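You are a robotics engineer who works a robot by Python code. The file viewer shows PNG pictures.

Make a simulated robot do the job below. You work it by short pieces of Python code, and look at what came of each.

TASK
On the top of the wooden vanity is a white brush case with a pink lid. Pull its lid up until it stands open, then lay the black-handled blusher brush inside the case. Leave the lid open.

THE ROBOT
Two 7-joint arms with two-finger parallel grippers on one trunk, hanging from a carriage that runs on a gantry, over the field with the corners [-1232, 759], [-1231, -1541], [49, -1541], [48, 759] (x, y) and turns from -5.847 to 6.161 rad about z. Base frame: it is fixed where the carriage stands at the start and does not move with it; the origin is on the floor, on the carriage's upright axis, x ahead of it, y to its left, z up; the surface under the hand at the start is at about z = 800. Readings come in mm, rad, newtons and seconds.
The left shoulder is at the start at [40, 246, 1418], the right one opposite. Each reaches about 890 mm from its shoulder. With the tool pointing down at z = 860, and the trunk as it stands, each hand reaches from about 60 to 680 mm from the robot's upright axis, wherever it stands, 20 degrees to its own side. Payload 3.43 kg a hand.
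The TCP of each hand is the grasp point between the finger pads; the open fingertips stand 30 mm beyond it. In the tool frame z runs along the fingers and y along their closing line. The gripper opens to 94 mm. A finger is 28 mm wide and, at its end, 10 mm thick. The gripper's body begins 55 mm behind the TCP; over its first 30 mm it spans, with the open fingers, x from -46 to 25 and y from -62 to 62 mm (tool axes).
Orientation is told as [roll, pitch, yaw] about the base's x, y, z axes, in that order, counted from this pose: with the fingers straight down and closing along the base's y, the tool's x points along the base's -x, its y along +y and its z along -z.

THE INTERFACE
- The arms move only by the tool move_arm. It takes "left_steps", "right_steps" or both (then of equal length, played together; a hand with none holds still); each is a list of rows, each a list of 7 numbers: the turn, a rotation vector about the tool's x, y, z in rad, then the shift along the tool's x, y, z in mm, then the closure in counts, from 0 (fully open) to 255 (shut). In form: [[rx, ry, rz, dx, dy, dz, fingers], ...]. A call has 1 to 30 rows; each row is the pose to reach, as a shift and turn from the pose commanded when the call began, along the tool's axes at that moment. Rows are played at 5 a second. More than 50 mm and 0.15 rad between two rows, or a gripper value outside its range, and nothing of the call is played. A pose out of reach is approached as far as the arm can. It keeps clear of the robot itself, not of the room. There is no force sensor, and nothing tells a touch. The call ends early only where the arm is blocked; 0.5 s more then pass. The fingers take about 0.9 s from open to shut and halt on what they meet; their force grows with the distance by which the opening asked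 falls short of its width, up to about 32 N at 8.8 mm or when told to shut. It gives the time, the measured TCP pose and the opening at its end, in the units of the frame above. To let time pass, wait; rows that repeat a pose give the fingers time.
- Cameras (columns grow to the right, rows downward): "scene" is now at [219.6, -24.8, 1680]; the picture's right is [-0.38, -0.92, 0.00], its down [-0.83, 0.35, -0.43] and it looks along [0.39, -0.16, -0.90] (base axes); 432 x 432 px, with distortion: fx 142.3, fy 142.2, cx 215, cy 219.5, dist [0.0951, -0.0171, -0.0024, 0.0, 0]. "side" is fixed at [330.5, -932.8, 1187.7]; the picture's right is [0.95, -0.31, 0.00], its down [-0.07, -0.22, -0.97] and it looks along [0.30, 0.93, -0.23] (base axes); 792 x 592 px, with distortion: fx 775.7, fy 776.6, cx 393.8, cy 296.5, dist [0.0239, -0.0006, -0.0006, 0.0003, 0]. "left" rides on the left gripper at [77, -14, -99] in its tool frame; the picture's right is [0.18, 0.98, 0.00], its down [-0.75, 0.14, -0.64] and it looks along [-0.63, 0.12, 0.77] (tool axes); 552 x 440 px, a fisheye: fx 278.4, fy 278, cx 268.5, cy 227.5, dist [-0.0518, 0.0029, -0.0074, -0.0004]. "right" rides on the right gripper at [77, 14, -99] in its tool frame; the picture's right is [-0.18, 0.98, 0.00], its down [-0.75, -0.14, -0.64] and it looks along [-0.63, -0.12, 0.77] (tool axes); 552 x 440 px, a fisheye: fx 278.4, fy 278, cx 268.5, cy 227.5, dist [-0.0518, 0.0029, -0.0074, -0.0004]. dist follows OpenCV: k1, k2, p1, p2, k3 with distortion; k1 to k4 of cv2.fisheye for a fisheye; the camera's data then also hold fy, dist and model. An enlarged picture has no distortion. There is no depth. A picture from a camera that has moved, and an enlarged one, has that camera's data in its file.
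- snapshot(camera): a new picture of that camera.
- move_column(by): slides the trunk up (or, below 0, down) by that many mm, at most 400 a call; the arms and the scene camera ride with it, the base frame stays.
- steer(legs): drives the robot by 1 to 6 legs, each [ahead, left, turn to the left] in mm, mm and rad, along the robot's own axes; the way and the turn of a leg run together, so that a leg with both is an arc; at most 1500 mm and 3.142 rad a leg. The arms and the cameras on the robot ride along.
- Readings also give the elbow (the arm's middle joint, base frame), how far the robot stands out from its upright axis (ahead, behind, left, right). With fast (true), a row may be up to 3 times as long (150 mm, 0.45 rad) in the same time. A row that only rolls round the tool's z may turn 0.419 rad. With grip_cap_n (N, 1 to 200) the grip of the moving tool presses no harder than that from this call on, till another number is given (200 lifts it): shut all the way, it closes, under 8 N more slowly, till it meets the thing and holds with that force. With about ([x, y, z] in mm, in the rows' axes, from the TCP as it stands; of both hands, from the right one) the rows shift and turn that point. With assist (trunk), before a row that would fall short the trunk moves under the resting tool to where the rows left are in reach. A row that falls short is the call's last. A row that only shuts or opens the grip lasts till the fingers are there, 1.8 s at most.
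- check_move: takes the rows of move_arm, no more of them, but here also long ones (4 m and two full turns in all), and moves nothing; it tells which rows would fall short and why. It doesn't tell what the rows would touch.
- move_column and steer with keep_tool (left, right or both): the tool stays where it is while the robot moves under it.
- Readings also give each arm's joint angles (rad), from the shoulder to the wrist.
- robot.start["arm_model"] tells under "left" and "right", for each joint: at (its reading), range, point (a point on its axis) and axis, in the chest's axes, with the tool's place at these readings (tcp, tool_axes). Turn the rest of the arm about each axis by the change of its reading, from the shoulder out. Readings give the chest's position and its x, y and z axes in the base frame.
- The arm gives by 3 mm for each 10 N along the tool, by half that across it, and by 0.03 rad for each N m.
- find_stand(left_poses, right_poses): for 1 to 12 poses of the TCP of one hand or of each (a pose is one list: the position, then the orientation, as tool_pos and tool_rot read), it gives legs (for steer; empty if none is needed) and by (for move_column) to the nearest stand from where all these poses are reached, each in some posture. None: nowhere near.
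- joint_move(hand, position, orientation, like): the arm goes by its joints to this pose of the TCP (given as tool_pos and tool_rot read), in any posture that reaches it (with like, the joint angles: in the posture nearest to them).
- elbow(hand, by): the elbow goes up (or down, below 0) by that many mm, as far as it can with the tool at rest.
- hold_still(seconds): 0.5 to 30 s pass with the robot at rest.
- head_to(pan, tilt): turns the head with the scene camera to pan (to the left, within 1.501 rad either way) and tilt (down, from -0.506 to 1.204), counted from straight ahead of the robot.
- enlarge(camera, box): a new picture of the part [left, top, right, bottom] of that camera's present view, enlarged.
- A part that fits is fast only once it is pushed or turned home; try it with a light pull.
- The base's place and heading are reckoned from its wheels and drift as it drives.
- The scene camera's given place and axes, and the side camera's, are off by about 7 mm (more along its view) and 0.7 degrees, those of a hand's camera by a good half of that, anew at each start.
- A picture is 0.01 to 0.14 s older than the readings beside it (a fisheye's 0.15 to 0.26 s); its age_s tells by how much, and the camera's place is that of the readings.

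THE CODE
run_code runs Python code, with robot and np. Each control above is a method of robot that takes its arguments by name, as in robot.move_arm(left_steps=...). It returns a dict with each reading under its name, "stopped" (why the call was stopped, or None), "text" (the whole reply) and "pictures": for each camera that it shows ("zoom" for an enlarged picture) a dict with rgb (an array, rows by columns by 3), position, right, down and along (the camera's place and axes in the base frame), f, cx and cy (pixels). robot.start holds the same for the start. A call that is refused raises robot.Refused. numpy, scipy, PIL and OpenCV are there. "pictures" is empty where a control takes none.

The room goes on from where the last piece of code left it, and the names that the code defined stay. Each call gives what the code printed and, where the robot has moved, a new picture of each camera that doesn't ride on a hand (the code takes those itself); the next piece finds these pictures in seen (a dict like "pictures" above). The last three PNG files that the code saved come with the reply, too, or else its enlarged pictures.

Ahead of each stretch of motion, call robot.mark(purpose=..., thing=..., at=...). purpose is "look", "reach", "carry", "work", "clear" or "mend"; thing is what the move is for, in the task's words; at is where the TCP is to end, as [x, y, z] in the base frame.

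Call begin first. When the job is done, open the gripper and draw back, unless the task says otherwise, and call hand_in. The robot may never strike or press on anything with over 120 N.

Request:
begin()

```text
The code runs in /workdir/runs/start0.
clock: 0.0
left_tool_pos: [634.6, 93.4, 1144.5]
left_tool_rot: [0.0, -0.001, 0.001]
left_gripper_width: 93.9
left_joint angles: [0.82, -0.22, -0.07, 1.152, -0.234, -2.002, 0.422]
left_elbow: [306.8, 171.4, 1214.6]
right_tool_pos: [496.6, -405.7, 1200.9]
right_tool_rot: [0.0, -0.001, 0.0]
right_gripper_width: 93.9
right_joint angles: [-0.756, 2.361, 0.447, 1.719, -1.018, 0.469, 2.325]
right_elbow: [229.5, -473.2, 1580.2]
trunk travel left (down, up): [-731.0, 50.0]
robot x, y, heading: [0.8, -2.0, -0.002]
stands out: [686.0, 94.0, 315.0, 558.0]
chest position: [-0.1, 1.2, 1419.4]
chest axes: [[1.0, 0.0, 0.0], [0.0, 1.0, 0.0], [0.0, 0.0, 1.0]]
head pan, tilt: [-0.393, 1.129]
at 0 s; pictures: scene, side
```

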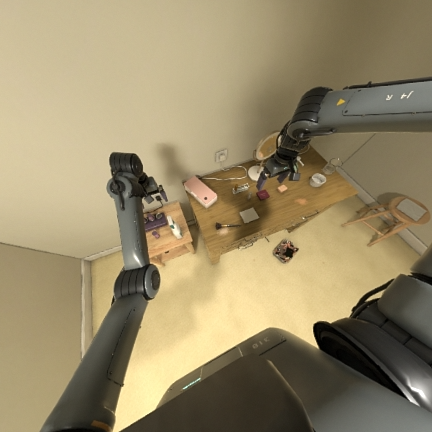

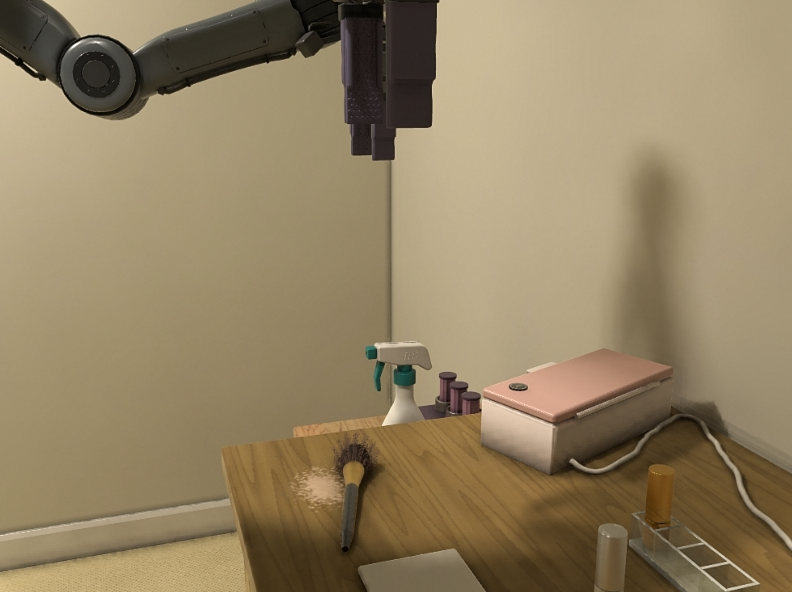

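```python
import numpy as np, cv2
from PIL import Image
print(robot.start.keys())
print(robot.start['text'])
for k,v in robot.start['pictures'].items():
    print(k,{a:b for a,b in v.items() if a!='rgb'})
print(robot.start['arm_model'])
z1=robot.enlarge(camera='side',box=[460,320,700,500])
z2=robot.enlarge(camera='side',box=[270,410,450,570])
z3=robot.enlarge(camera='scene',box=[170,160,270,260])
for z in (z1,z2,z3):
    print({a:b for a,b in z['pictures']['zoom'].items() if a!='rgb'}, z['pictures']['zoom']['rgb'].shape)
```

```text
dict_keys(['stopped', 'text', 'clock', 'left_tool_pos', 'left_tool_rot', 'left_gripper_width', 'left_joint angles', 'left_elbow', 'right_tool_pos', 'right_tool_rot', 'right_gripper_width', 'right_joint angles', 'right_elbow', 'trunk travel left (down, up)', 'robot x, y, heading', 'stands out', 'chest position', 'chest axes', 'head pan, tilt', 'pictures', 'arm_model'])
clock: 0.0
left_tool_pos: [634.6, 93.4, 1144.5]
left_tool_rot: [0.0, -0.001, 0.001]
left_gripper_width: 93.9
left_joint angles: [0.82, -0.22, -0.07, 1.152, -0.234, -2.002, 0.422]
left_elbow: [306.8, 171.4, 1214.6]
right_tool_pos: [496.6, -405.7, 1200.9]
right_tool_rot: [0.0, -0.001, 0.0]
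right_gripper_width: 93.9
right_joint angles: [-0.756, 2.361, 0.447, 1.719, -1.018, 0.469, 2.325]
right_elbow: [229.5, -473.2, 1580.2]
trunk travel left (down, up): [-731.0, 50.0]
robot x, y, heading: [0.8, -2.0, -0.002]
stands out: [686.0, 94.0, 315.0, 558.0]
chest position: [-0.1, 1.2, 1419.4]
chest axes: [[1.0, 0.0, 0.0], [0.0, 1.0, 0.0], [0.0, 0.0, 1.0]]
head pan, tilt: [-0.393, 1.129]
scene {'position': array([ 219.6,  -24.8, 1680. ]), 'right': array([-0.3833, -0.9236,  0.    ]), 'down': array([-0.835 ,  0.3465, -0.4275]), 'along': array([ 0.3949, -0.1639, -0.904 ]), 'f': 142.3, 'cx': 215.0, 'cy': 219.5, 'fy': 142.2, 'dist': array([ 0.0951, -0.0171, -0.0024,  0.    ,  0.    ]), 'model': 'radial', 'age_s': 0.042}
right {'position': array([ 420.3, -391.2, 1301. ]), 'right': array([0.1847, 0.9828, 0.0017]), 'down': array([ 0.7538, -0.1428,  0.6414]), 'along': array([ 0.6307, -0.1171, -0.7672]), 'f': 278.4, 'cx': 268.5, 'cy': 227.5, 'fy': 278.0, 'dist': array([-0.0518,  0.0029, -0.0074, -0.0004]), 'model': 'fisheye', 'age_s': 0.181}
left {'position': array([ 557.3,   77.4, 1244.6]), 'right': array([-1.837e-01,  9.830e-01, -1.000e-04]), 'down': array([0.7537, 0.1409, 0.6419]), 'along': array([ 0.631 ,  0.1178, -0.7668]), 'f': 278.4, 'cx': 268.5, 'cy': 227.5, 'fy': 278.0, 'dist': array([-0.0518,  0.0029, -0.0074, -0.0004]), 'model': 'fisheye', 'age_s': 0.172}
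side {'position': array([ 330.5, -932.8, 1187.7]), 'right': array([ 0.9513, -0.3082,  0.    ]), 'down': array([-0.072 , -0.2221, -0.9724]), 'along': array([ 0.2997,  0.925 , -0.2335]), 'f': 775.7, 'cx': 393.8, 'cy': 296.5, 'fy': 776.6, 'dist': array([ 0.0239, -0.0006, -0.0006,  0.0003,  0.    ]), 'model': 'radial', 'age_s': 0.107}
{'left': {'at': [0.82065, -0.21921, -0.06964, 1.15244, -0.23457, -2.00119, 0.42254], 'range': [[-1.15192, 2.96706], [-0.40143, 2.56563], [-2.56563, 2.56563], [0.03491, 2.51327], [-1.46608, 1.46608], [-2.00713, 2.00713], [-3.00197, 3.00197]], 'point': [[40.0, 173.2, 0.0], [40.0, 246.2, 0.0], [112.6, 224.1, -67.6], [302.8, 170.4, -202.3], [569.9, 122.5, -115.8], [634.7, 93.4, -83.2], [634.7, 93.4, -138.2]], 'axis': [[0.0, -1.0, 0.0], [0.6818, 0.0, 0.7316], [-0.7141, 0.2174, 0.6655], [-0.2061, -0.9737, 0.097], [-0.3807, 0.1711, 0.9087], [-0.4099, -0.9121, 0.0], [-0.0001, 0.0, 1.0]], 'slides': [False, False, False, False, False, False, False], 'tcp': [634.7, 93.4, -273.2], 'tool_axes': [[-1.0, -0.0001, -0.0001], [-0.0001, 1.0, 0.0], [0.0001, 0.0, -1.0]]}, 'right': {'at': [-0.75573, 2.36108, 0.44733, 1.7195, -1.017, 0.46949, 2.32478], 'range': [[-1.15192, 2.96706], [-0.40143, 2.56563], [-2.56563, 2.56563], [0.03491, 2.51327], [-1.46608, 1.46608], [-2.00713, 2.00713], [-3.00197, 3.00197]], 'point': [[40.0, -173.2, 0.0], [40.0, -246.2, 0.0], [89.5, -317.7, 52.6], [232.1, -475.0, 162.8], [472.9, -379.8, 44.2], [497.1, -405.6, -25.5], [497.1, -405.6, -80.5]], 'axis': [[0.0, -1.0, 0.0], [-0.7278, 0.0, 0.6858], [0.4873, -0.7036, 0.5171], [0.1203, 0.6407, 0.7583], [0.6101, -0.6503, 0.4526], [0.7293, 0.6842, -0.0002], [0.0, -0.0003, -1.0]], 'slides': [False, False, False, False, False, False, False], 'tcp': [497.1, -405.6, -215.5], 'tool_axes': [[-1.0, 0.0005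, 0.0], [0.0005, 1.0, -0.0003], [0.0, -0.0003, -1.0]]}}
{'position': array([ 330.5, -932.8, 1187.7]), 'right': array([ 0.9513, -0.3082,  0.    ]), 'down': array([-0.072 , -0.2221, -0.9724]), 'along': array([ 0.2997,  0.925 , -0.2335]), 'f': 2538.9, 'cx': -211.3, 'cy': -76.7, 'age_s': 0.107} (588, 792, 3)
{'position': array([ 330.5, -932.8, 1187.7]), 'right': array([ 0.9513, -0.3082,  0.    ]), 'down': array([-0.072 , -0.2221, -0.9724]), 'along': array([ 0.2997,  0.925 , -0.2335]), 'f': 2862.0, 'cx': 520.6, 'cy': -418.1, 'age_s': 0.107} (588, 792, 3)
{'position': array([ 219.6,  -24.8, 1680. ]), 'right': array([-0.3833, -0.9236,  0.    ]), 'down': array([-0.835 ,  0.3465, -0.4275]), 'along': array([ 0.3949, -0.1639, -0.904 ]), 'f': 622.6, 'cx': 194.8, 'cy': 255.6, 'age_s': 0.042} (432, 432, 3)
at 0 s; pictures: 002_zoom.png, 003_zoom.png, 004_zoom.png
```

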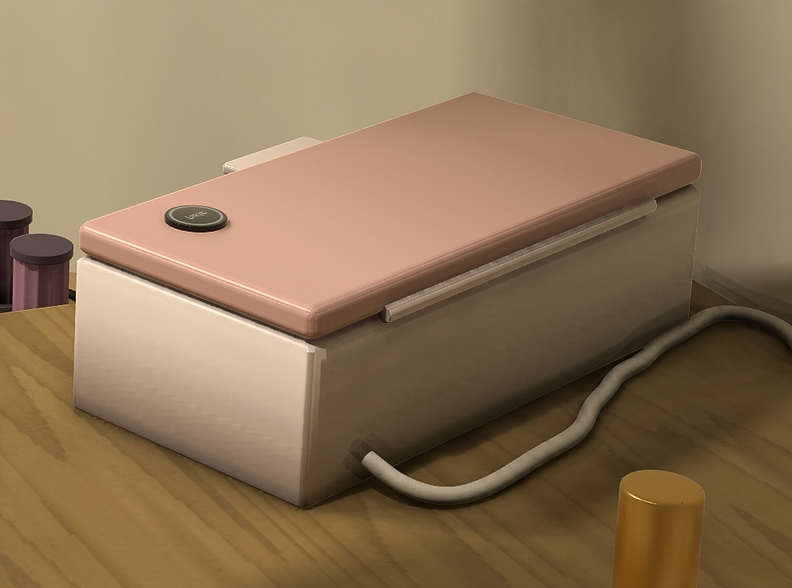

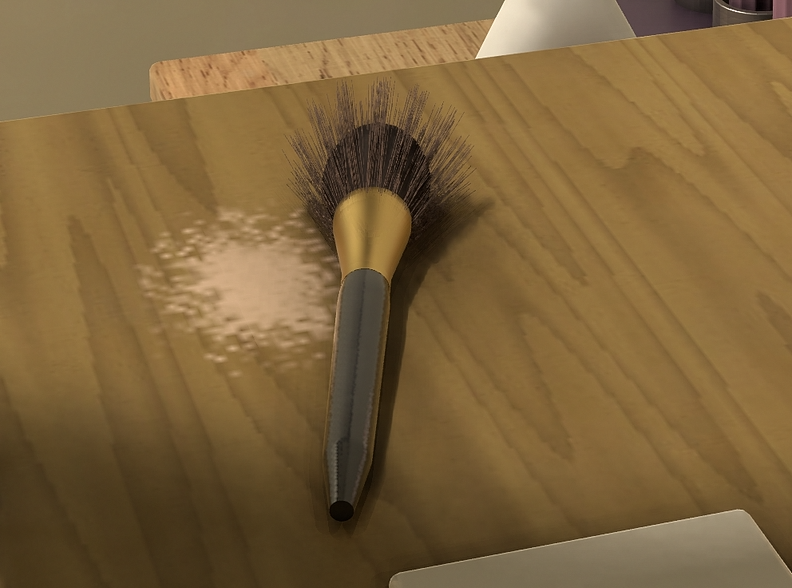

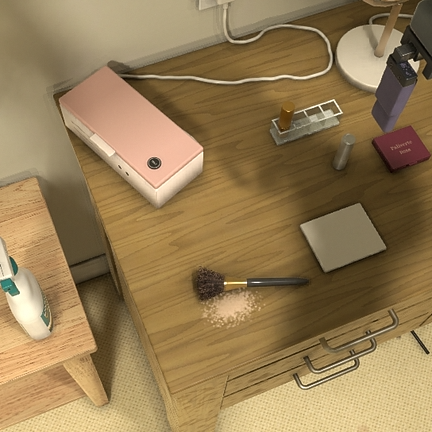

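```python
L0=robot.snapshot(camera='left')['pictures']['left']
R0=robot.snapshot(camera='right')['pictures']['right']
Image.fromarray(L0['rgb']).resize((1104,880),Image.LANCZOS).save('L0.png')
Image.fromarray(R0['rgb']).resize((1104,880),Image.LANCZOS).save('R0.png')
zs=robot.enlarge(camera='scene',box=[178,170,226,218])['pictures']['zoom']
Image.fromarray(zs['rgb']).resize((864,864),Image.LANCZOS).save('zs.png')
print({a:b for a,b in zs.items() if a!='rgb'})
```

```text
{'position': array([ 219.6,  -24.8, 1680. ]), 'right': array([-0.3833, -0.9236,  0.    ]), 'down': array([-0.835 ,  0.3465, -0.4275]), 'along': array([ 0.3949, -0.1639, -0.904 ]), 'f': 1286.4, 'cx': 332.4, 'cy': 443.3, 'age_s': 0.042}
at 0 s; pictures: L0.png, R0.png, zs.png
```

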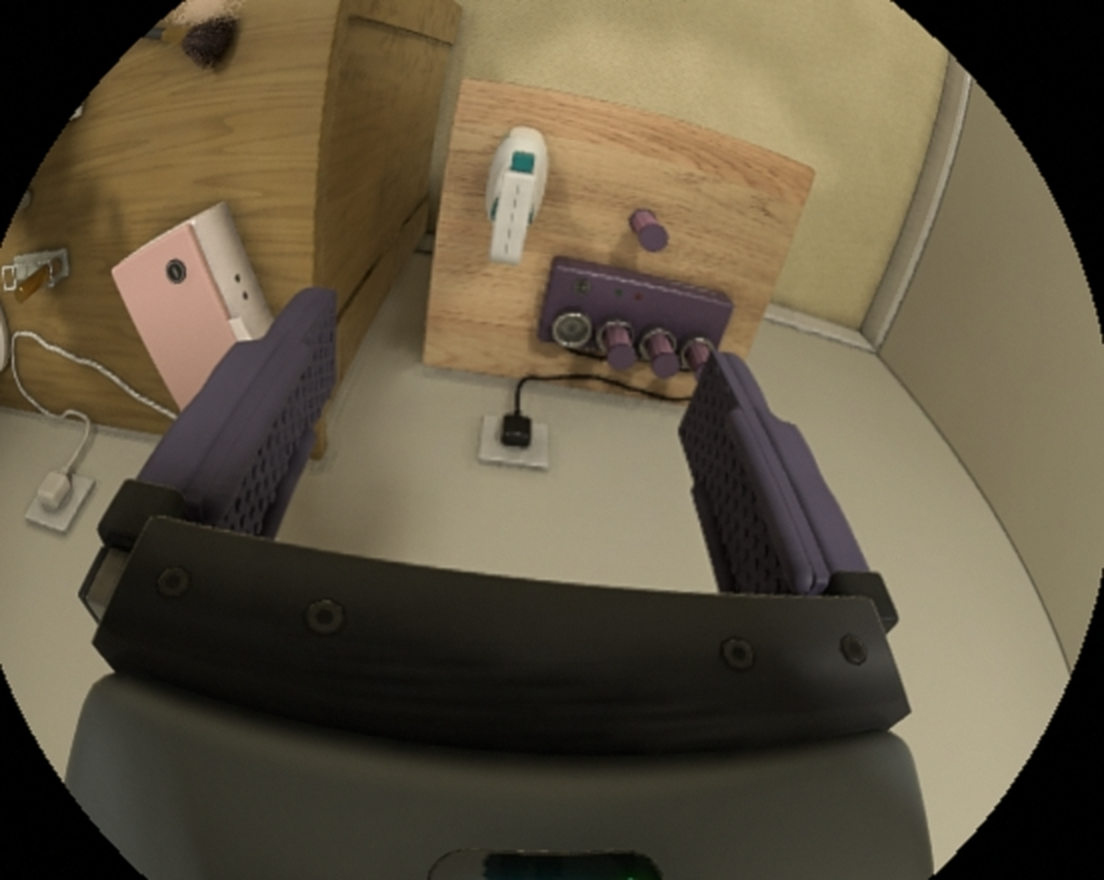

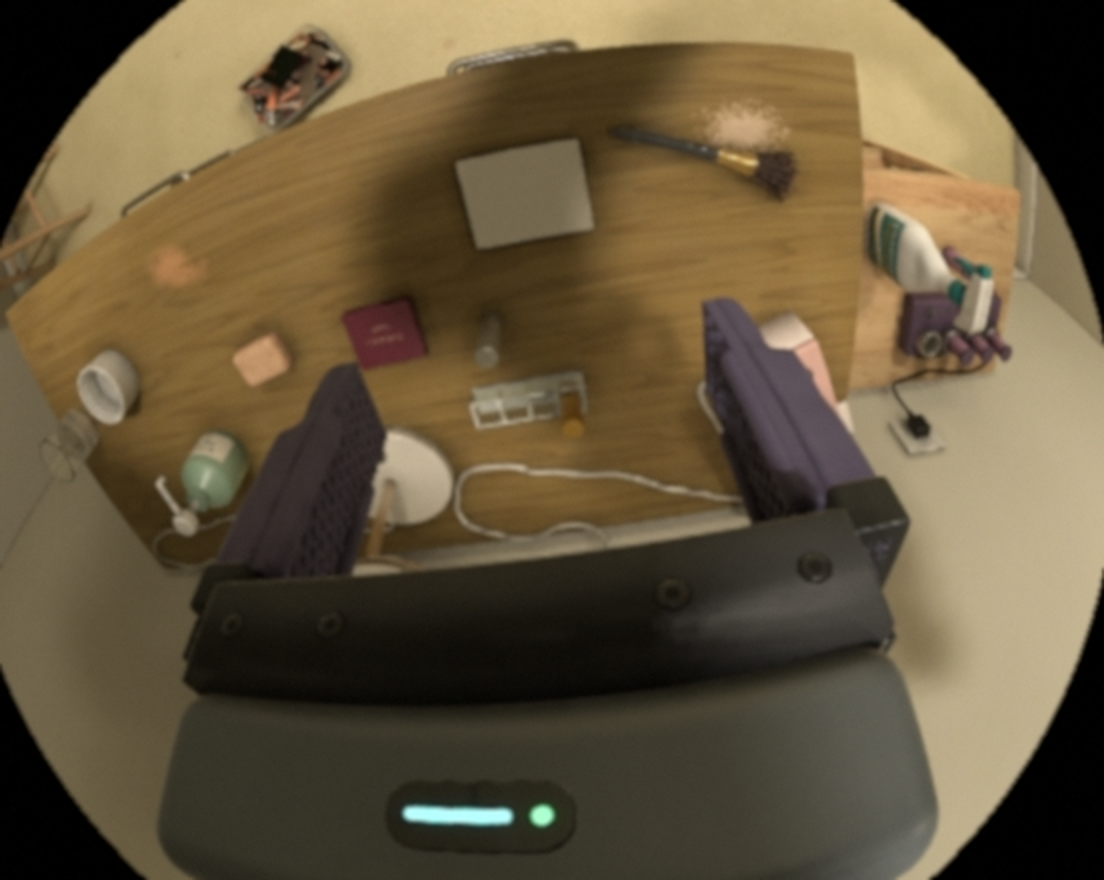

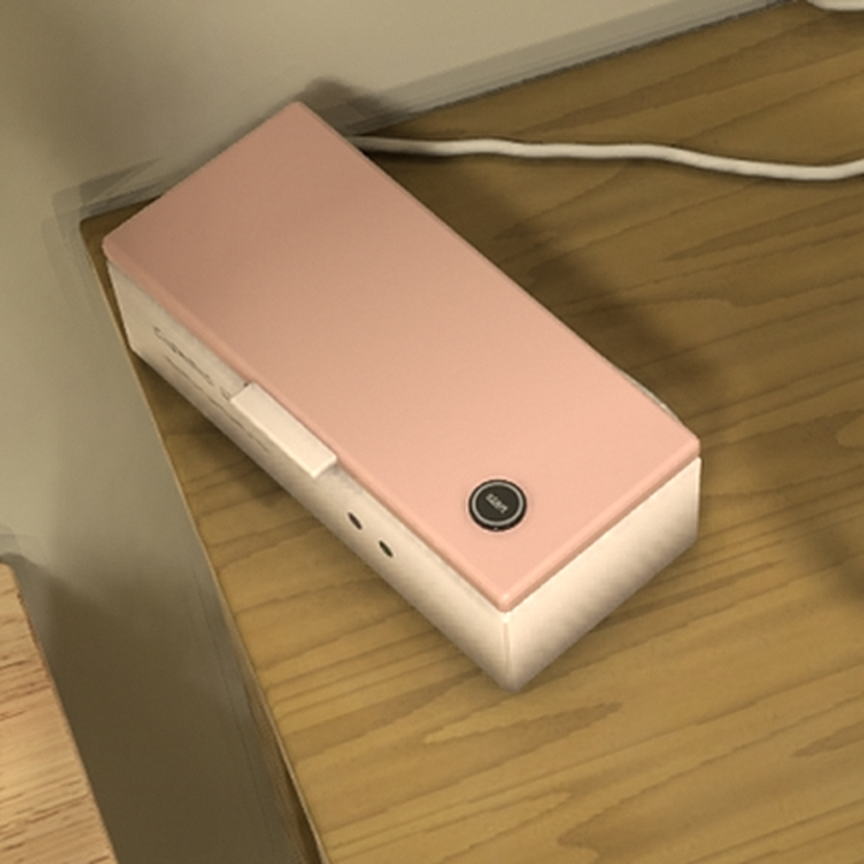

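```python
def ray(p,uv):
    u,v=uv
    fx=p['f']; fy=p.get('fy',fx)
    K=np.array([[fx,0,p['cx']],[0,fy,p['cy']],[0,0,1.]])
    pt=np.array([[[u,v]]],float)
    if p.get('model')=='fisheye':
        x,y=cv2.fisheye.undistortPoints(pt,K,np.array(p['dist'],float))[0,0]
    elif p.get('model')=='radial':
        x,y=cv2.undistortPoints(pt,K,np.array(p['dist'],float))[0,0]
    else:
        x,y=(u-p['cx'])/fx,(v-p['cy'])/fy
    d=x*np.array(p['right'])+y*np.array(p['down'])+np.array(p['along'])
    return np.array(p['position'],float),d/np.linalg.norm(d)
def proj(p,X):
    X=np.atleast_2d(np.array(X,float))-p['position']
    C=np.stack([X@p['right'],X@p['down'],X@p['along']],1)
    fx=p['f']; fy=p.get('fy',fx)
    K=np.array([[fx,0,p['cx']],[0,fy,p['cy']],[0,0,1.]])
    if p.get('model')=='fisheye':
        r=np.hypot(C[:,0],C[:,1]); th=np.arctan2(r,C[:,2]); k=p['dist']
        td=th*(1+k[0]*th**2+k[1]*th**4+k[2]*th**6+k[3]*th**8)
        return np.stack([fx*td*C[:,0]/r+p['cx'],fy*td*C[:,1]/r+p['cy']],1)
    D=np.array(p['dist'],float) if p.get('model')=='radial' else np.zeros(5)
    return cv2.projectPoints(C,np.zeros(3),np.zeros(3),K,D)[0][:,0]
def tri(*obs):
    A=np.zeros((3,3));b=np.zeros(3);rs=[]
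    for p,uv in obs:
        o,d=ray(p,uv);M=np.eye(3)-np.outer(d,d);A+=M;b+=M@o;rs.append((o,M))
    X=np.linalg.solve(A,b)
    return X.round(1),[round(float(np.linalg.norm(M@(X-o))),1) for o,M in rs]
def onz(p,uv,z):
    o,d=ray(p,uv);return (o+d*(z-o[2])/d[2]).round(1)
S1=z1['pictures']['zoom'];S2=z2['pictures']['zoom'];C3=z3['pictures']['zoom']
h=lambda u,v:((u+.5)/2-.5,(v+.5)/2-.5)
print('lid front near',tri((S1,(81,226)),(zs,h(507,601))))
print('lid back near',tri((S1,(315,312)),(zs,h(699,442))))
print('lid back far',tri((S1,(700,155)),(zs,h(299,100))))
print('lid front far',tri((S1,(474,92)),(zs,h(103,241))))
print('button',tri((S1,(196,215)),(zs,h(497,502)),(L0,h(175,271))))
print('tab near out',tri((S1,(223,163)),(zs,h(314,474))))
print('tab far out',tri((S1,(305,136)),(zs,h(231,400))))
print('base front near bottom',tri((S1,(75,407)),(zs,h(513,692)),(L0,h(223,202))))
print('base back near bottom',tri((S1,(304,509)),(zs,h(697,536))))
print('brush end',tri((S2,(341,511)),(C3,(308,281)),(R0,h(612,132))))
print('brush ferrule/handle',tri((S2,(366,277)),(C3,(247,283)),(R0,h(718,155))))
zl=robot.enlarge(camera='left',box=[45,85,165,215])['pictures']['zoom']
print({a:b for a,b in zl.items() if a!='rgb'},zl['rgb'].shape)
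zb=robot.enlarge(camera='scene',box=[208,208,248,244])['pictures']['zoom']
zt=robot.enlarge(camera='side',box=[500,345,600,420])['pictures']['zoom']
```

```text
lid front near (array([ 693.6, -160.1,  877. ]), [4.8, 4.8])
lid back near (array([ 733.6, -252.3,  874.9]), [3.7, 3.7])
lid back far (array([ 945.6, -166.9,  878.8]), [3.4, 3.4])
lid front far (array([906.9, -73.1, 879.7]), [3.3, 3.3])
button (array([ 723.9, -178.5,  886.8]), [5.0, 11.6, 9.7])
tab near out (array([ 773.1, -113.4,  876.8]), [4.5, 4.5])
tab far out (array([817.4, -95.5, 877.1]), [3.9, 3.9])
base front near bottom (array([ 685.8, -167.5,  816.2]), [5.9, 12.9, 10.2])
base back near bottom (array([ 734.4, -253. ,  806.4]), [5.3, 5.3])
brush end (array([ 485.4, -330.1,  807.5]), [5.1, 10.7, 7.7])
brush ferrule/handle (array([ 514.4, -239.8,  819.5]), [3.7, 9.9, 8.3])
{'position': array([ 557.3,   77.4, 1244.6]), 'right': array([-1.837e-01,  9.830e-01, -1.000e-04]), 'down': array([0.7537, 0.1409, 0.6419]), 'along': array([ 0.631 ,  0.1178, -0.7668]), 'f': 579.2, 'cx': 779.7, 'cy': 538.6, 'age_s': 0.172} (552, 552, 3)
at 0 s; pictures: 008_zoom.png, 009_zoom.png, 010_zoom.png
```

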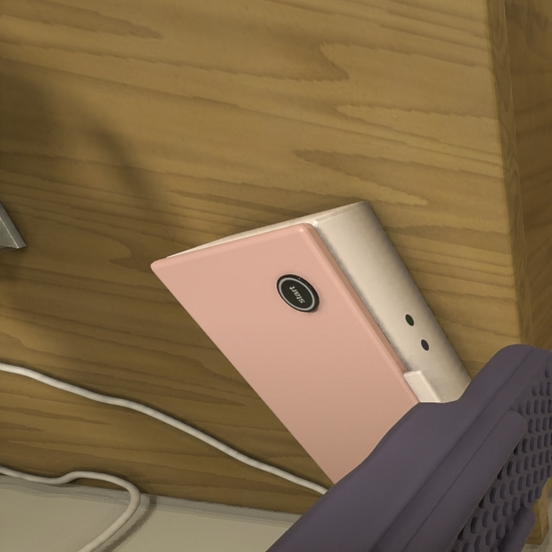

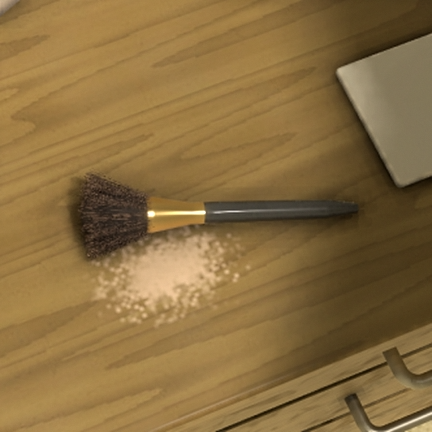

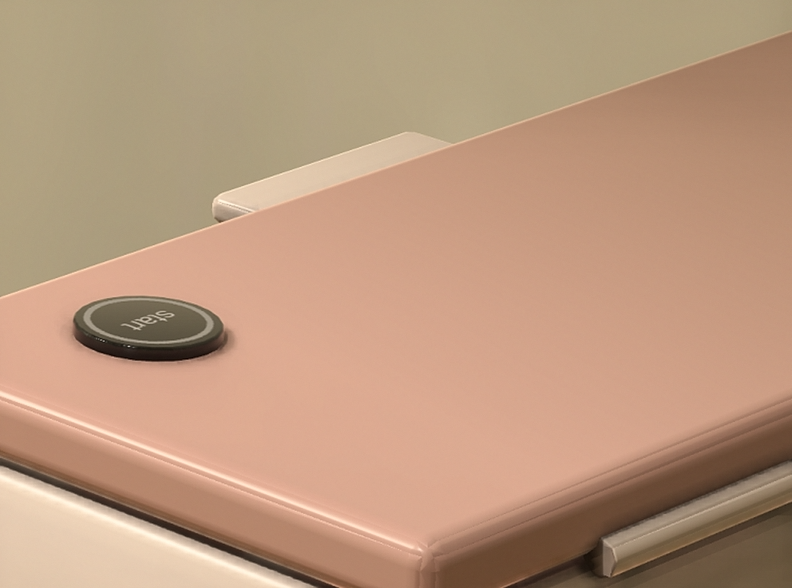

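```python
za=robot.enlarge(camera='side',box=[330,320,510,450])['pictures']['zoom']
zl2=robot.enlarge(camera='left',box=[200,30,420,240])['pictures']['zoom']
zf=robot.enlarge(camera='side',box=[300,30,480,170])['pictures']['zoom']
for z in (za,zl2,zf): print(z['rgb'].shape)
```

```text
(588, 792, 3)
(552, 552, 3)
(588, 792, 3)
at 0 s; pictures: 011_zoom.png, 012_zoom.png, 013_zoom.png
```

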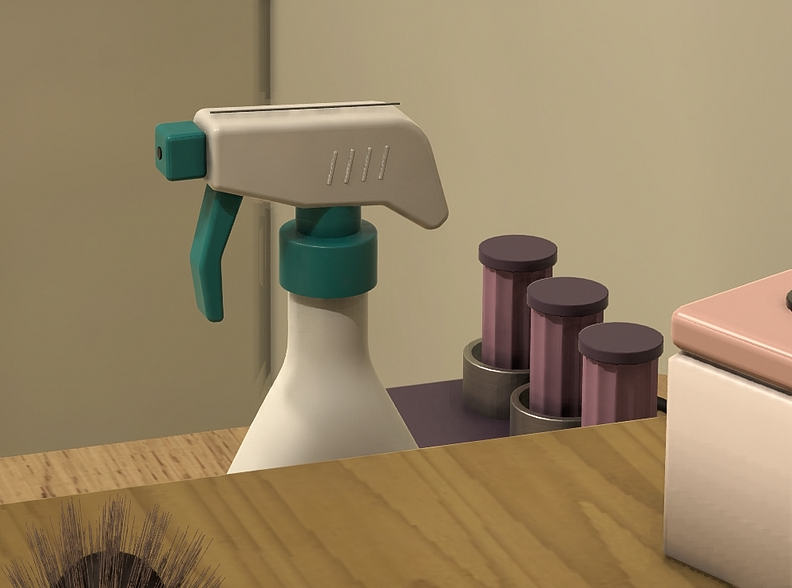

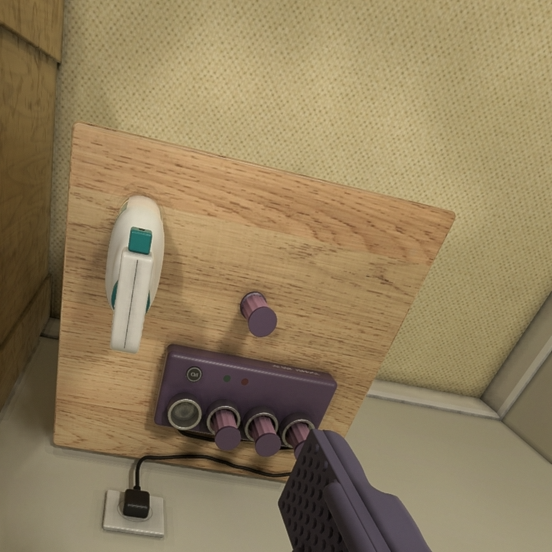

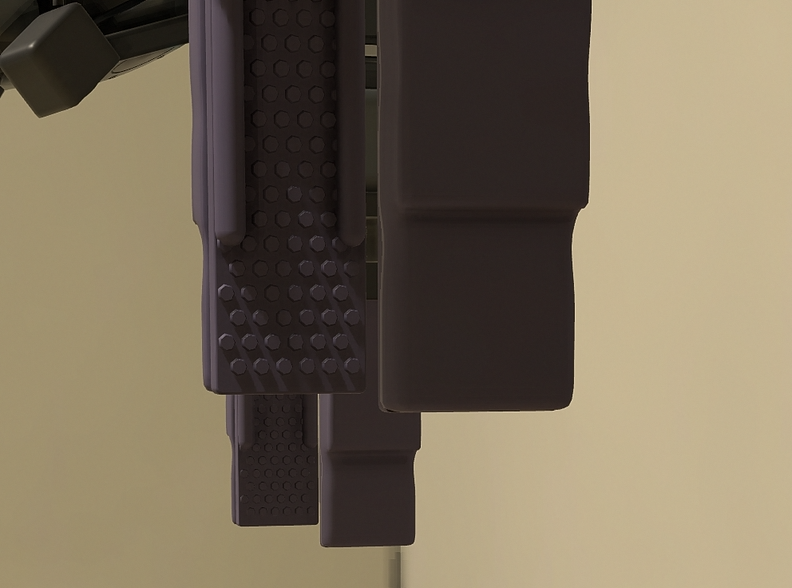

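```python
from scipy.spatial.transform import Rotation as Rot
from scipy.optimize import least_squares
R_DOWN=np.diag([-1.,1,-1])
def Rtool(rpy): return Rot.from_euler('xyz',rpy).as_matrix()@R_DOWN
def rpy_of(R): return Rot.from_matrix(R@R_DOWN.T).as_euler('xyz')
st=robot.start
def tp(hand,v,r=st): return np.array(r[hand+'_tool_pos'])+Rtool(r[hand+'_tool_rot'])@np.array(v,float)
def corr(p,c):
    # c: shift (3) and turn (3) in the camera's own axes
    q=dict(p);M=np.stack([p['right'],p['down'],p['along']],1)
    M2=M@Rot.from_rotvec(c[3:]).as_matrix()
    q['position']=np.array(p['position'])+M@c[:3];q['right'],q['down'],q['along']=M2.T
    return q
# observations: (camera name, picture, point name, uv, sigma px)
OBS=[]
def ob(cam,p,name,uv,s=1.5): OBS.append((cam,p,name,np.array(uv,float),s))
KN={'rf1':tp('right',(14,47,30)),'rf2':tp('right',(-14,47,30)),'rn1':tp('right',(14,-57,30)),'rn2':tp('right',(-14,-57,30)),
    'lf1':tp('left',(14,47,30)),'lf2':tp('left',(-14,47,30)),'ln1':tp('left',(14,-57,30)),'ln2':tp('left',(-14,-57,30))}
for n,uv in dict(rf1=(216,393),rf2=(366,391),rn1=(393,411),rn2=(573,409),lf1=(238,526),lf2=(318,524),ln1=(326,546),ln2=(415,544)).items():
    print(n,proj(zf,KN[n]).round(1),uv); ob('side',zf,n,uv,6)
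for n,a,b,c in [('Lfn',(81,226),h(507,601),(305,226)),('Lbn',(315,312),h(699,442),(151,265)),('Lbf',(700,155),h(299,100),None),('Lff',(474,92),h(103,241),None),
   ('btn',(196,215),h(497,502),(296,293)),('tno',(223,163),h(314,474),(419,372)),('tfo',(305,136),h(231,400),None),('Bfn',(75,407),h(513,692),(366,201)),('Bbn',(304,509),h(697,536),None)]:
    ob('side',S1,n,a,3);ob('scene',zs,n,b,1.5)
    if c: ob('left',zl,n,c,1.5)
ob('side',S2,'bend',(341,511),3);ob('scene',zb,'bend',(358,208),2);ob('right',R0,'bend',h(612,132),1)
ob('side',S2,'bfer',(365,287),5);ob('scene',zb,'bfer',(205,212),2);ob('right',R0,'bfer',h(718,155),1);ob('left',L0,'bfer',h(164,33),1.5)
ob('side',S2,'bhead',(372,222),6);ob('scene',zb,'bhead',(148,214),3);ob('right',R0,'bhead',h(757,166),1.5)
ob('side',za,'noz',(159,153),3);ob('left',zl2,'noz',(141,228),3)
ob('side',za,'r1',(621,336),3);ob('left',zl2,'r1',(228,440),2)
ob('side',za,'r2',(567,291),3);ob('left',zl2,'r2',(266,443),2)
ob('right',R0,'lipg',h(573,428),1);ob('scene',C3,'lipg',(289,108),1.5);ob('side',S1,'lipg',(662,487),4)
ob('side',st['pictures']['side'],'tcorner',(222,448),1);ob('right',R0,'tcorner',h(853,54),1);ob('scene',C3,'tcorner',(193,445),30)
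CAMS=['side','scene','left','right']
SIG={'side':[4,4,6,.007,.007,.007],'scene':[4,4,6,.007,.007,.007],'left':[2.3,2.3,3.5,.004,.004,.004],'right':[2.3,2.3,3.5,.004,.004,.004]}
def BA(verbose=True):
    names=sorted({o[2] for o in OBS if o[2] not in KN})
    X0=[tri(*[(o[1],o[3]) for o in OBS if o[2]==n])[0] for n in names]
    def un(x): return {c:x[6*i:6*i+6]*SIG[c] for i,c in enumerate(CAMS)},dict(zip(names,x[24:].reshape(-1,3)))
    def res(x):
        C,P=un(x);P={**P,**KN};r=[x[:24]]
        for cam,p,n,uv,s in OBS: r.append((proj(corr(p,C[cam]),P[n])[0]-uv)/s)
        r.append([(P['Lfn'][2]-P[k][2])/.7 for k in('Lbn','Lbf','Lff')]);r.append([(P['Bfn'][2]-P['Bbn'][2])/1.5])
        return np.concatenate(r)
    s=least_squares(res,np.r_[np.zeros(24),np.ravel(X0)],loss='soft_l1')
    C,P=un(s.x)
    if verbose:
        for c in C: print(c,C[c][:3].round(1),np.degrees(C[c][3:]).round(2))
        for n in P: print(n,P[n].round(1))
        r=res(s.x)[24:24+2*len(OBS)].reshape(-1,2)
        print([(o[0],o[2],e.round(1)) for o,e in zip(OBS,r) if np.abs(e).max()>1.5])
    return C,P
CC,PP=BA()
```

```text
rf1 [[230.1 431.3]] (216, 393)
rf2 [[380.9 429.7]] (366, 391)
rn1 [[410.8 450.6]] (393, 411)
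rn2 [[587.9 448.4]] (573, 409)
lf1 [[248.2 558.6]] (238, 526)
lf2 [[328.4 556.8]] (318, 524)
ln1 [[337.8 580.2]] (326, 546)
ln2 [[424.8 578. ]] (415, 544)
side [1.6 0.5 5.2] [-0.48  0.05  0.19]
scene [ 2.2  1.7 -3.4] [-0.5   0.8  -0.33]
left [ 0.6 -0.8 10.7] [-0.02  0.15  0.12]
right [-1.   0.1  0.6] [-0.03 -0.13  0.  ]
Bbn [ 724.2 -265.4  803.1]
Bfn [ 685.5 -171.4  803.3]
Lbf [ 935.9 -178.1  871. ]
Lbn [ 724.4 -264.7  870.9]
Lff [898.4 -84.2 870.9]
Lfn [ 686.2 -170.4  870.8]
bend [ 480.  -337.9  807.2]
bfer [ 510.1 -247.6  815.6]
bhead [ 521.4 -213.8  817.2]
btn [ 724.1 -183.4  875.2]
lipg [ 739.1 -418.9  880.7]
noz [620.5  82.2 842. ]
r1 [851.7 232.8 695.5]
r2 [848.6 281.8 697.1]
tcorner [399.8 -85.7 803.2]
tfo [ 809.2 -106.8  869.5]
tno [ 765.5 -124.7  869.8]
[('scene', 'tcorner', array([-0.6, -1.7]))]
at 0 s; pictures: none, as the robot has not moved
```

```python
AM=st['arm_model']['left']
Q0=np.array(AM['at']);QR=np.array(AM['range']);JP=np.array(AM['point']);JA=np.array(AM['axis']);JA=JA/np.linalg.norm(JA,axis=1)[:,None]
T0=np.array(AM['tcp']);TA=np.array(AM['tool_axes']).T
def fk(q):
    R=np.eye(3);t=np.zeros(3);pts=[]
    for i in range(7):
        pts.append(R@JP[i]+t)
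        Ri=Rot.from_rotvec(JA[i]*(q[i]-Q0[i])).as_matrix()
        t=R@(JP[i]-Ri@JP[i])+t;R=R@Ri
    return R@T0+t,R@TA,np.array(pts)
def ik(p,R,q0,stand,w=0.02):
    x,y,hd,z=stand;Rb=Rot.from_euler('z',hd).as_matrix()
    pl=Rb.T@(np.array(p)-[x,y,z]);Rl=Rb.T@R
    def f(q):
        a,b,_=fk(q);return np.r_[(a-pl)/10,Rot.from_matrix(b@Rl.T).as_rotvec()*30,w*(q-q0)*5,0.05*((q-QR.mean(1))/(np.ptp(QR,axis=1)/2))**4]
    s=least_squares(f,np.clip(q0,QR[:,0]+1e-3,QR[:,1]-1e-3),bounds=(QR[:,0],QR[:,1]))
    a,b,pts=fk(s.x)
    return s.x,np.linalg.norm(a-pl),(pts@Rb.T+[x,y,z])
u=((PP['Lff']-PP['Lfn'])+(PP['Lbf']-PP['Lbn']))/2;u[2]=0;print('len',np.linalg.norm(u));u/=np.linalg.norm(u)
ez=np.array([0,0,1.]);n=np.cross(ez,u);print('u',u,np.degrees(np.arctan2(u[1],u[0])))
O=(PP['Lff']+PP['Lfn'])/2   # middle of the lid's front top edge
def loc(X): X=np.array(X)-O;return np.array([X@u,X@n,X@ez]).round(1)
for k in ('Lfn','Lff','Lbn','Lbf','tno','tfo','btn','Bfn','Bbn','noz'):print(k,loc(PP[k]))
def onplane(p,uv,P0,N):
    o,d=ray(p,uv);return o+d*((P0-o)@N)/(d@N)
S1c=corr(S1,CC['side']);ztc=corr(zt,CC['side'])
for nn in (-102,-105,-108):
    print(nn,'hinge ends',[loc(onplane(S1c,uv,O+nn*n,n)) for uv in [(388,313),(655,205),(385,305),(389,322)]])
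print('lid near edge bottom',[loc(onplane(S1c,uv,O-115*u,u)) for uv in [(82,247),(313,338),(80,258),(315,347)]])
print('tab',[loc(onplane(ztc,uv,O-24*u,u)) for uv in [(213,198),(214,219),(256,210)]])
def Rtab(theta):
    # tool z points to -n and down by theta; camera (tool x) on the upper side
    z=-np.cos(theta)*n-np.sin(theta)*ez;x=-np.sin(theta)*n+np.cos(theta)*ez
    return np.stack([x,np.cross(z,x),z],1)
bd=PP['bhead']-PP['bend'];byaw=np.arctan2(bd[1],bd[0]);cyaw=np.arctan2(u[1],u[0]);print('brush yaw',np.degrees(byaw))
r=np.radians
poses=[(O+70*n+50*ez,Rtab(r(45))),(O+33*n+9*ez,Rtab(r(45))),(O-10*n+90*ez,Rtab(r(70))),(O-130*n+125*ez,Rtab(r(100))),(O-130*n+175*ez,Rtab(r(100))),
 (np.array([505,-265,950.]),Rtool([0,0,byaw])),(np.array([505,-265,836.]),Rtool([0,0,byaw])),(O-45*n-15*u+130*ez,Rtool([0,0,cyaw])),(O-45*n-15*u-25*ez,Rtool([0,0,cyaw]))]
print(robot.find_stand(left_poses=[list(p)+list(rpy_of(R)) for p,R in poses])['text'])
for stand in [(45,-100,-.5,1220),(45,-150,-.6,1270),(45,-200,-.7,1300),(45,-50,-.8,1250),(45,-250,-.9,1400)]:
    print(stand);q=Q0.copy()
    for p,R in [(np.array(st['left_tool_pos']),Rtool([0,0,0])),(np.array([700,20,1050.]),Rtool([0,0,1]))]+poses:
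        q,e,pts=ik(p,R,q,stand);print('  ',q.round(2),round(e,1),'elbow',pts[3].round(),'d',np.linalg.norm(pts[5]-pts[1]).round())
```

```text
len 228.79799023819422
u [0.92593627 0.37767979 0.        ] 22.190037254365922
Lfn [-114.5    0.2   -0. ]
Lff [114.5  -0.2   0. ]
Lbn [-114.8 -101.6    0. ]
Lbf [ 113.8 -101.2    0.2]
tno [-23.8  12.5  -1. ]
tfo [23.4 12.6 -1.3]
btn [-84.4 -26.2   4.4]
Bfn [-115.6   -0.5  -67.6]
Bbn [-115.2 -102.1  -67.7]
noz [-80.  258.9 -28.8]
-102 hinge ends [array([ -76.4, -102. ,  -10.7]), array([  83. , -102. ,  -11.6]), array([ -78.3, -102. ,   -7.3]), array([ -75.5, -102. ,  -14.1])]
-105 hinge ends [array([ -80.6, -105. ,   -8.6]), array([  77.8, -105. ,   -9.5]), array([ -82.4, -105. ,   -5.3]), array([ -79.7, -105. ,  -11.9])]
-108 hinge ends [array([ -84.7, -108. ,   -6.5]), array([  72.6, -108. ,   -7.4]), array([ -86.6, -108. ,   -3.2]), array([ -83.9, -108. ,   -9.8])]
lid near edge bottom [array([-115. ,   -1.2,   -7.6]), array([-115. , -101.8,   -8.7]), array([-115. ,   -0.4,  -11.9]), array([-115. , -102.7,  -11.5])]
tab [array([-24. ,  13. ,  -1.9]), array([-24. ,  12.6,  -5.3]), array([-24. ,   4.4,  -1.6])]
brush yaw 71.54898482938216
legs: [[45.6, -225.1, 0.0], [0.0, 0.0, -1.047]]
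by: -200.0
(45, -100, -0.5, 1220)
   [ 0.39  0.2   0.45  2.06 -0.   -2.01  0.01] 131.9 elbow [371.  95. 927.] d 414.0
   [ 0.57  0.19  0.29  1.68  0.   -2.01  1.15] 85.1 elbow [412.  64. 957.] d 514.0
   [ 0.76 -0.22  0.85  1.53  0.44 -1.79  1.36] 0.0 elbow [389. -66. 990.] d 544.0
   [ 0.8  -0.26  0.92  1.39  0.43 -1.63  1.32] 0.0 elbow [ 389.  -80. 1001.] d 574.0
   [ 0.83  0.03  0.21  1.21  0.5  -1.84  1.81] 0.0 elbow [ 444.  -19. 1015.] d 604.0
   [ 1.43 -0.01 -0.11  0.18  0.   -1.67  2.48] 38.2 elbow [ 493.  -72. 1204.] d 703.0
   [ 1.5  -0.01 -0.11  0.18 -0.   -1.73  2.47] 37.8 elbow [ 493.  -72. 1227.] d 703.0
   [ 1.36 -0.22  0.15  0.03 -1.13 -1.78  3.  ] 131.0 elbow [ 456. -122. 1180.] d 660.0
   [ 1.2  -0.2  -0.24  0.03 -1.11 -1.36  3.  ] 106.2 elbow [ 443. -121. 1128.] d 661.0
   [ 1.47  0.18  0.05  0.11 -1.2  -1.6   1.9 ] 0.0 elbow [ 522.   -8. 1217.] d 657.0
   [ 1.18  0.16 -0.09  0.24 -0.8  -1.37  1.55] 0.0 elbow [ 506.  -11. 1123.] d 681.0
(45, -150, -0.6, 1270)
   [ 0.22  0.2   0.73  2.15 -0.   -2.01 -0.15] 114.0 elbow [344.  50. 955.] d 390.0
   [ 0.37  0.23  0.53  1.81  0.   -2.01  1.02] 68.4 elbow [388.  27. 976.] d 483.0
   [ 0.73 -0.12  1.09  1.54  0.41 -1.82  1.21] 0.0 elbow [ 405. -114. 1027.] d 543.0
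   [ 0.77 -0.15  1.15  1.4   0.4  -1.66  1.17] 0.0 elbow [ 407. -127. 1036.] d 572.0
   [ 0.67  0.11  0.4   1.35  0.48 -1.84  1.71] 0.0 elbow [ 435.  -59. 1025.] d 580.0
   [ 1.35  0.16 -0.08  0.18  0.   -1.65  2.41] 7.4 elbow [ 521. -117. 1228.] d 703.0
   [ 1.43  0.16 -0.09  0.18 -0.   -1.73  2.41] 4.2 elbow [ 523. -118. 1252.] d 703.0
   [ 1.24 -0.01  0.13  0.03 -1.28 -1.69  3.  ] 158.7 elbow [ 490. -156. 1191.] d 650.0
   [ 1.1  -0.01 -0.35  0.03 -1.21 -1.18  3.  ] 124.9 elbow [ 469. -159. 1143.] d 655.0
   [ 1.47  0.38 -0.35  0.03 -1.47 -1.19  2.09] 12.2 elbow [ 546.  -55. 1266.] d 636.0
   [ 1.12  0.39 -0.39  0.26 -1.2  -1.01  1.95] 0.0 elbow [ 530.  -40. 1158.] d 657.0
(45, -200, -0.7, 1300)
   [ 0.14  0.22  1.    2.14 -0.   -2.01 -0.32] 102.0 elbow [344.  -2. 980.] d 391.0
   [ 0.25  0.26  0.79  1.85  0.   -2.01  0.88] 58.0 elbow [381. -19. 994.] d 471.0
   [ 0.7   0.02  1.3   1.51  0.39 -1.87  1.08] 0.0 elbow [ 430. -154. 1047.] d 549.0
   [ 0.74 -0.01  1.35  1.38  0.38 -1.72  1.05] 0.0 elbow [ 431. -167. 1055.] d 575.0
   [ 0.55  0.17  0.62  1.44  0.45 -1.86  1.6 ] 0.0 elbow [ 433. -104. 1032.] d 562.0
   [ 1.01  0.33 -0.06  0.7   0.37 -1.87  2.04] 0.0 elbow [ 524. -142. 1155.] d 675.0
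   [ 1.04  0.35 -0.1   0.77  0.37 -1.98  2.04] 0.0 elbow [ 531. -138. 1167.] d 668.0
   [-0.07  0.    0.    2.16  0.   -2.01  1.95] 24.1 elbow [241. -43. 960.] d 384.0
   [-0.1   0.01 -0.01  1.94  0.02 -1.84  1.94] 0.0 elbow [233. -34. 960.] d 447.0
   [ 0.64  0.29  0.37  1.33 -0.   -2.01  0.63] 5.2 elbow [ 467.  -95. 1059.] d 590.0
   [ 0.54  0.25  0.39  1.06  0.   -1.66  0.63] 0.0 elbow [ 443.  -89. 1036.] d 635.0
(45, -50, -0.8, 1250)
   [ 0.11  0.11  0.8   2.33 -0.   -2.01 -0.  ] 126.5 elbow [335.  93. 921.] d 333.0
   [ 0.29  0.21  0.61  1.95  0.   -2.01  1.16] 80.2 elbow [393.  70. 943.] d 445.0
   [ 0.7  -0.14  1.12  1.7   0.42 -1.81  1.32] 0.0 elbow [394. -85. 999.] d 506.0
   [ 0.75 -0.17  1.18  1.56  0.41 -1.65  1.27] 0.0 elbow [ 395. -100. 1011.] d 538.0
   [ 0.62  0.17  0.44  1.45  0.45 -1.88  1.88] 0.0 elbow [450. -15. 997.] d 560.0
   [ 1.38  0.25 -0.06  0.18  0.   -1.69  2.51] 6.8 elbow [ 538.  -84. 1218.] d 703.0
   [ 1.45  0.26 -0.07  0.18 -0.   -1.76  2.5 ] 4.7 elbow [ 539.  -85. 1242.] d 703.0
   [ 1.3   0.01  0.15  0.03 -1.08 -1.72  3.  ] 153.5 elbow [ 488. -142. 1188.] d 663.0
   [ 1.13  0.01 -0.18  0.03 -1.05 -1.32  3.  ] 123.6 elbow [ 472. -137. 1135.] d 665.0
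   [ 1.47  0.47 -0.14  0.03 -1.47 -1.39  2.19] 17.9 elbow [ 569.  -23. 1250.] d 636.0
   [ 1.03  0.48 -0.17  0.41 -1.33 -1.17  2.16] 0.0 elbow [ 551.    0. 1122.] d 645.0
(45, -250, -0.9, 1400)
   [ 0.03  0.22  1.43  2.01 -0.   -2.01 -0.54] 60.0 elbow [ 353.  -75. 1076.] d 429.0
   [ 0.1   0.26  1.21  1.78  0.   -2.01  0.67] 15.6 elbow [ 380.  -89. 1083.] d 490.0
   [ 0.61  0.29  1.76  1.26  0.3  -1.78  0.88] 0.0 elbow [ 471. -189. 1138.] d 600.0
   [ 0.64  0.29  1.79  1.11  0.29 -1.62  0.86] 0.0 elbow [ 476. -194. 1143.] d 625.0
   [ 0.43  0.22  1.08  1.38  0.48 -1.72  1.3 ] 0.0 elbow [ 433. -182. 1110.] d 574.0
   [ 0.61  0.5   0.25  0.92  0.51 -1.81  1.84] 0.0 elbow [ 514. -176. 1176.] d 647.0
   [ 0.61  0.54  0.21  1.03  0.5  -1.94  1.85] 0.0 elbow [ 522. -164. 1182.] d 632.0
   [-0.34  0.13  0.12  2.16  0.58 -1.88  1.53] 0.0 elbow [ 249.  -32. 1074.] d 381.0
   [-0.3  -0.1   0.26  1.85  0.49 -1.54  1.38] 0.0 elbow [ 199.  -89. 1068.] d 466.0
   [ 0.33  0.34  0.75  1.41  0.03 -1.88  0.45] 0.0 elbow [ 443. -143. 1112.] d 574.0
   [ 0.33  0.33  0.76  0.98  0.02 -1.45  0.45] 0.0 elbow [ 442. -145. 1111.] d 647.0
at 0 s; pictures: scene, side
```

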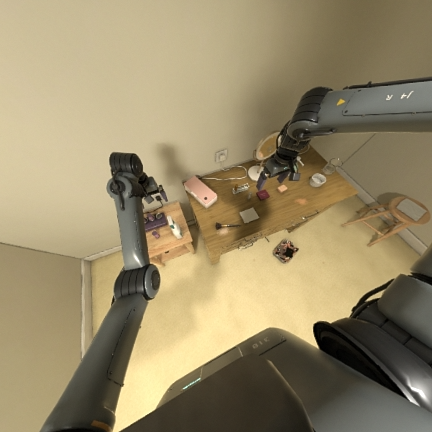

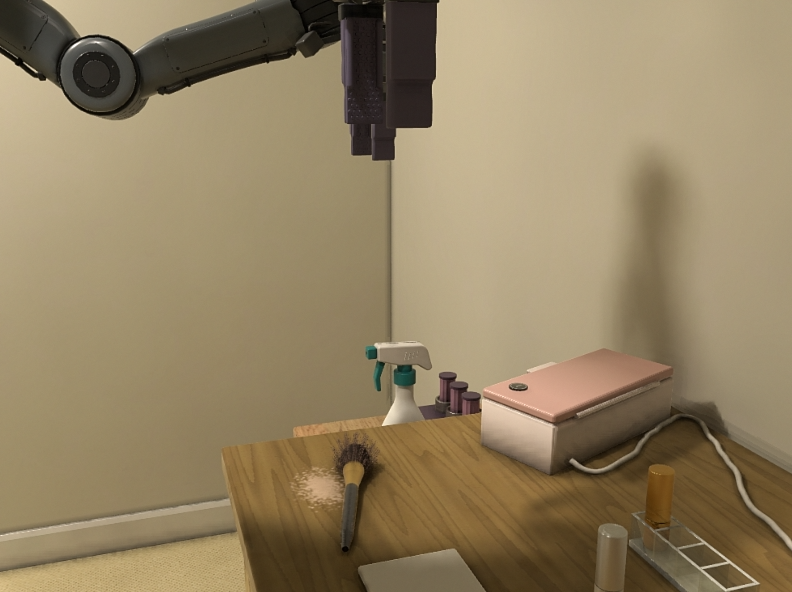

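```python
def setarm(hand):
    global AM,Q0,QR,JP,JA,T0,TA
    AM=st['arm_model'][hand]
    Q0=np.array(AM['at']);QR=np.array(AM['range']);JP=np.array(AM['point']);JA=np.array(AM['axis']);JA=JA/np.linalg.norm(JA,axis=1)[:,None]
    T0=np.array(AM['tcp']);TA=np.array(AM['tool_axes']).T
setarm('right')
def interp(a,b,k):
    (p0,R0_),(p1,R1_)=a,b;w=Rot.from_matrix(R1_@R0_.T).as_rotvec()
    return [(p0+(p1-p0)*t,Rot.from_rotvec(w*t).as_matrix()@R0_) for t in np.linspace(0,1,k+1)[1:]]
def Rtab2(theta): return Rtab(theta)@np.diag([-1.,-1,1])
def trial(stand,poses,q=None):
    q=Q0.copy() if q is None else q
    x,y,hd,z=stand;Rb=Rot.from_euler('z',hd).as_matrix();a,b,_=fk(q);cur=(Rb@a+[x,y,z],Rb@b);print(stand,'hand at',cur[0].round())
    for P in poses:
        worst=0
        for p,R in interp(cur,P,4):
            q,e,pts=ik(p,R,q,stand);worst=max(worst,e)
        cur=P;print('  ',q.round(2),round(worst,1),'elbow',pts[3].round(),'d',np.linalg.norm(pts[5]-pts[1]).round())
for stand in [(45,0,.6,1270),(45,100,.7,1270),(45,150,.8,1320)]:
    trial(stand,poses)
poses2=[(p,R@np.diag([-1.,-1,1])) for p,R in poses[:5]]+poses[5:]
trial((45,100,.7,1270),poses2)
zr=robot.enlarge(camera='right',box=[290,40,410,120])['pictures']['zoom']
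print('corner',onz(st['pictures']['scene'],(88,260),0),onz(st['pictures']['scene'],(90,360),0))
```

```text
(45, 0, 0.6, 1270) hand at [ 684.  -54. 1054.]
   [-1.15  2.57  0.51  1.54 -1.26 -0.03  1.01] 69.5 elbow [ 544. -165. 1364.] d 513.0
   [-1.15  2.57  0.36  1.55 -1.1  -0.03  1.02] 79.0 elbow [ 545. -169. 1361.] d 519.0
   [-1.15  2.53  0.36  1.25 -1.01  0.36  0.76] 55.5 elbow [ 545. -182. 1359.] d 579.0
   [-1.15  2.3   0.18  0.85 -0.67  1.03  0.48] 0.0 elbow [ 541. -260. 1336.] d 650.0
   [-1.    2.34  0.03  0.9  -0.62  1.1   0.54] 0.0 elbow [ 532. -259. 1372.] d 645.0
   [ 0.02  2.15 -0.74  2.34 -0.68  0.01  1.46] 0.0 elbow [ 400. -413. 1438.] d 327.0
   [-0.13  1.78 -0.71  2.13 -0.72 -0.22  1.32] 0.0 elbow [ 431. -441. 1316.] d 387.0
   [ 1.73  1.03 -1.88  1.04 -1.47  0.16  1.79] 0.0 elbow [ 537. -295. 1292.] d 584.0
   [ 1.43  0.92 -1.97  0.89 -1.11  0.24  1.82] 0.0 elbow [ 544. -262. 1226.] d 624.0
(45, 100, 0.7, 1270) hand at [ 686.  110. 1054.]
   [-1.15  2.57  0.16  1.53 -1.1   0.05  1.08] 17.0 elbow [ 560.  -24. 1359.] d 522.0
   [-1.15  2.57  0.01  1.55 -0.9   0.04  1.1 ] 36.2 elbow [ 561.  -28. 1357.] d 526.0
   [-0.88  2.28  0.    1.42 -0.87  0.29  0.69] 12.1 elbow [ 545. -138. 1386.] d 553.0
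   [-1.02  2.09 -0.12  0.78 -0.54  1.13  0.4 ] 0.0 elbow [ 545. -189. 1329.] d 662.0
   [-0.86  2.14 -0.28  0.83 -0.53  1.19  0.43] 0.0 elbow [ 537. -186. 1363.] d 657.0
   [ 0.24  2.31 -1.34  2.23 -0.4   0.12  1.14] 0.0 elbow [ 377. -296. 1472.] d 362.0
   [ 0.2   1.97 -1.43  2.05 -0.33 -0.05  1.1 ] 0.0 elbow [ 430. -321. 1373.] d 417.0
   [ 1.95  1.35 -2.11  1.08 -1.47  0.15  1.6 ] 0.0 elbow [ 519. -247. 1293.] d 578.0
   [ 1.46  1.24 -2.06  0.97 -1.04  0.29  1.7 ] 0.0 elbow [ 537. -214. 1240.] d 618.0
(45, 150, 0.8, 1320) hand at [ 682.  224. 1104.]
   [-1.15  2.39 -0.01  1.59 -0.95 -0.06  1.1 ] 21.9 elbow [ 582.   16. 1392.] d 516.0
   [-1.15  2.23  0.01  1.55 -0.9  -0.17  0.97] 43.2 elbow [ 582.  -35. 1376.] d 526.0
   [-0.78  2.03 -0.17  1.41 -0.81  0.18  0.59] 18.6 elbow [ 556. -116. 1403.] d 559.0
   [-1.15  1.88 -0.19  0.64 -0.24  1.18  0.52] 0.0 elbow [ 554. -145. 1332.] d 682.0
   [-0.84  1.94 -0.48  0.73 -0.27  1.21  0.51] 0.0 elbow [ 549. -146. 1372.] d 674.0
   [ 0.04  2.2  -1.64  2.06  0.02  0.14  1.08] 0.0 elbow [ 453. -203. 1493.] d 414.0
   [ 0.03  1.86 -1.64  1.84  0.04  0.02  1.1 ] 0.0 elbow [ 486. -228. 1386.] d 475.0
   [-0.4   1.92 -0.45  1.24 -0.81  0.57  1.87] 0.0 elbow [ 527. -171. 1404.] d 590.0
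   [-1.15  1.89 -0.09  1.15 -0.33  0.5   2.15] 21.0 elbow [ 556. -141. 1334.] d 618.0
(45, 100, 0.7, 1270) hand at [ 686.  110. 1054.]
   [ 0.28  0.56  0.16  1.5  -0.79 -2.01  2.28] 72.6 elbow [ 437. -134. 1006.] d 541.0
   [ 0.22  0.68  0.07  1.41 -0.62 -1.83  2.22] 0.0 elbow [ 439. -170. 1020.] d 564.0
   [ 0.39  0.47  0.66  1.47 -0.6  -1.96  1.65] 0.0 elbow [ 446. -105. 1008.] d 553.0
   [ 0.77  0.77  0.97  0.81 -0.46 -1.98  1.21] 0.0 elbow [ 528. -147. 1121.] d 662.0
   [ 0.83  0.83  0.74  0.8   0.   -2.01  0.85] 13.4 elbow [ 537. -153. 1143.] d 669.0
   [-0.03 -0.12  1.34  2.27  0.   -2.01 -1.89] 64.5 elbow [227. -57. 930.] d 353.0
   [-0.03 -0.12  1.34  2.05  0.01 -1.93 -1.89] 24.7 elbow [224. -56. 930.] d 417.0
   [ 0.49  0.54  0.76  1.35  0.   -2.01 -0.58] 24.7 elbow [ 474. -111. 1034.] d 587.0
   [ 0.39  0.44  0.81  1.17  0.01 -1.75 -0.59] 3.5 elbow [ 441. -104. 1003.] d 618.0
corner [1029.8 1137.9    0. ] [ 151.2 1131.6    0. ]
at 0 s; pictures: 016_zoom.png
```

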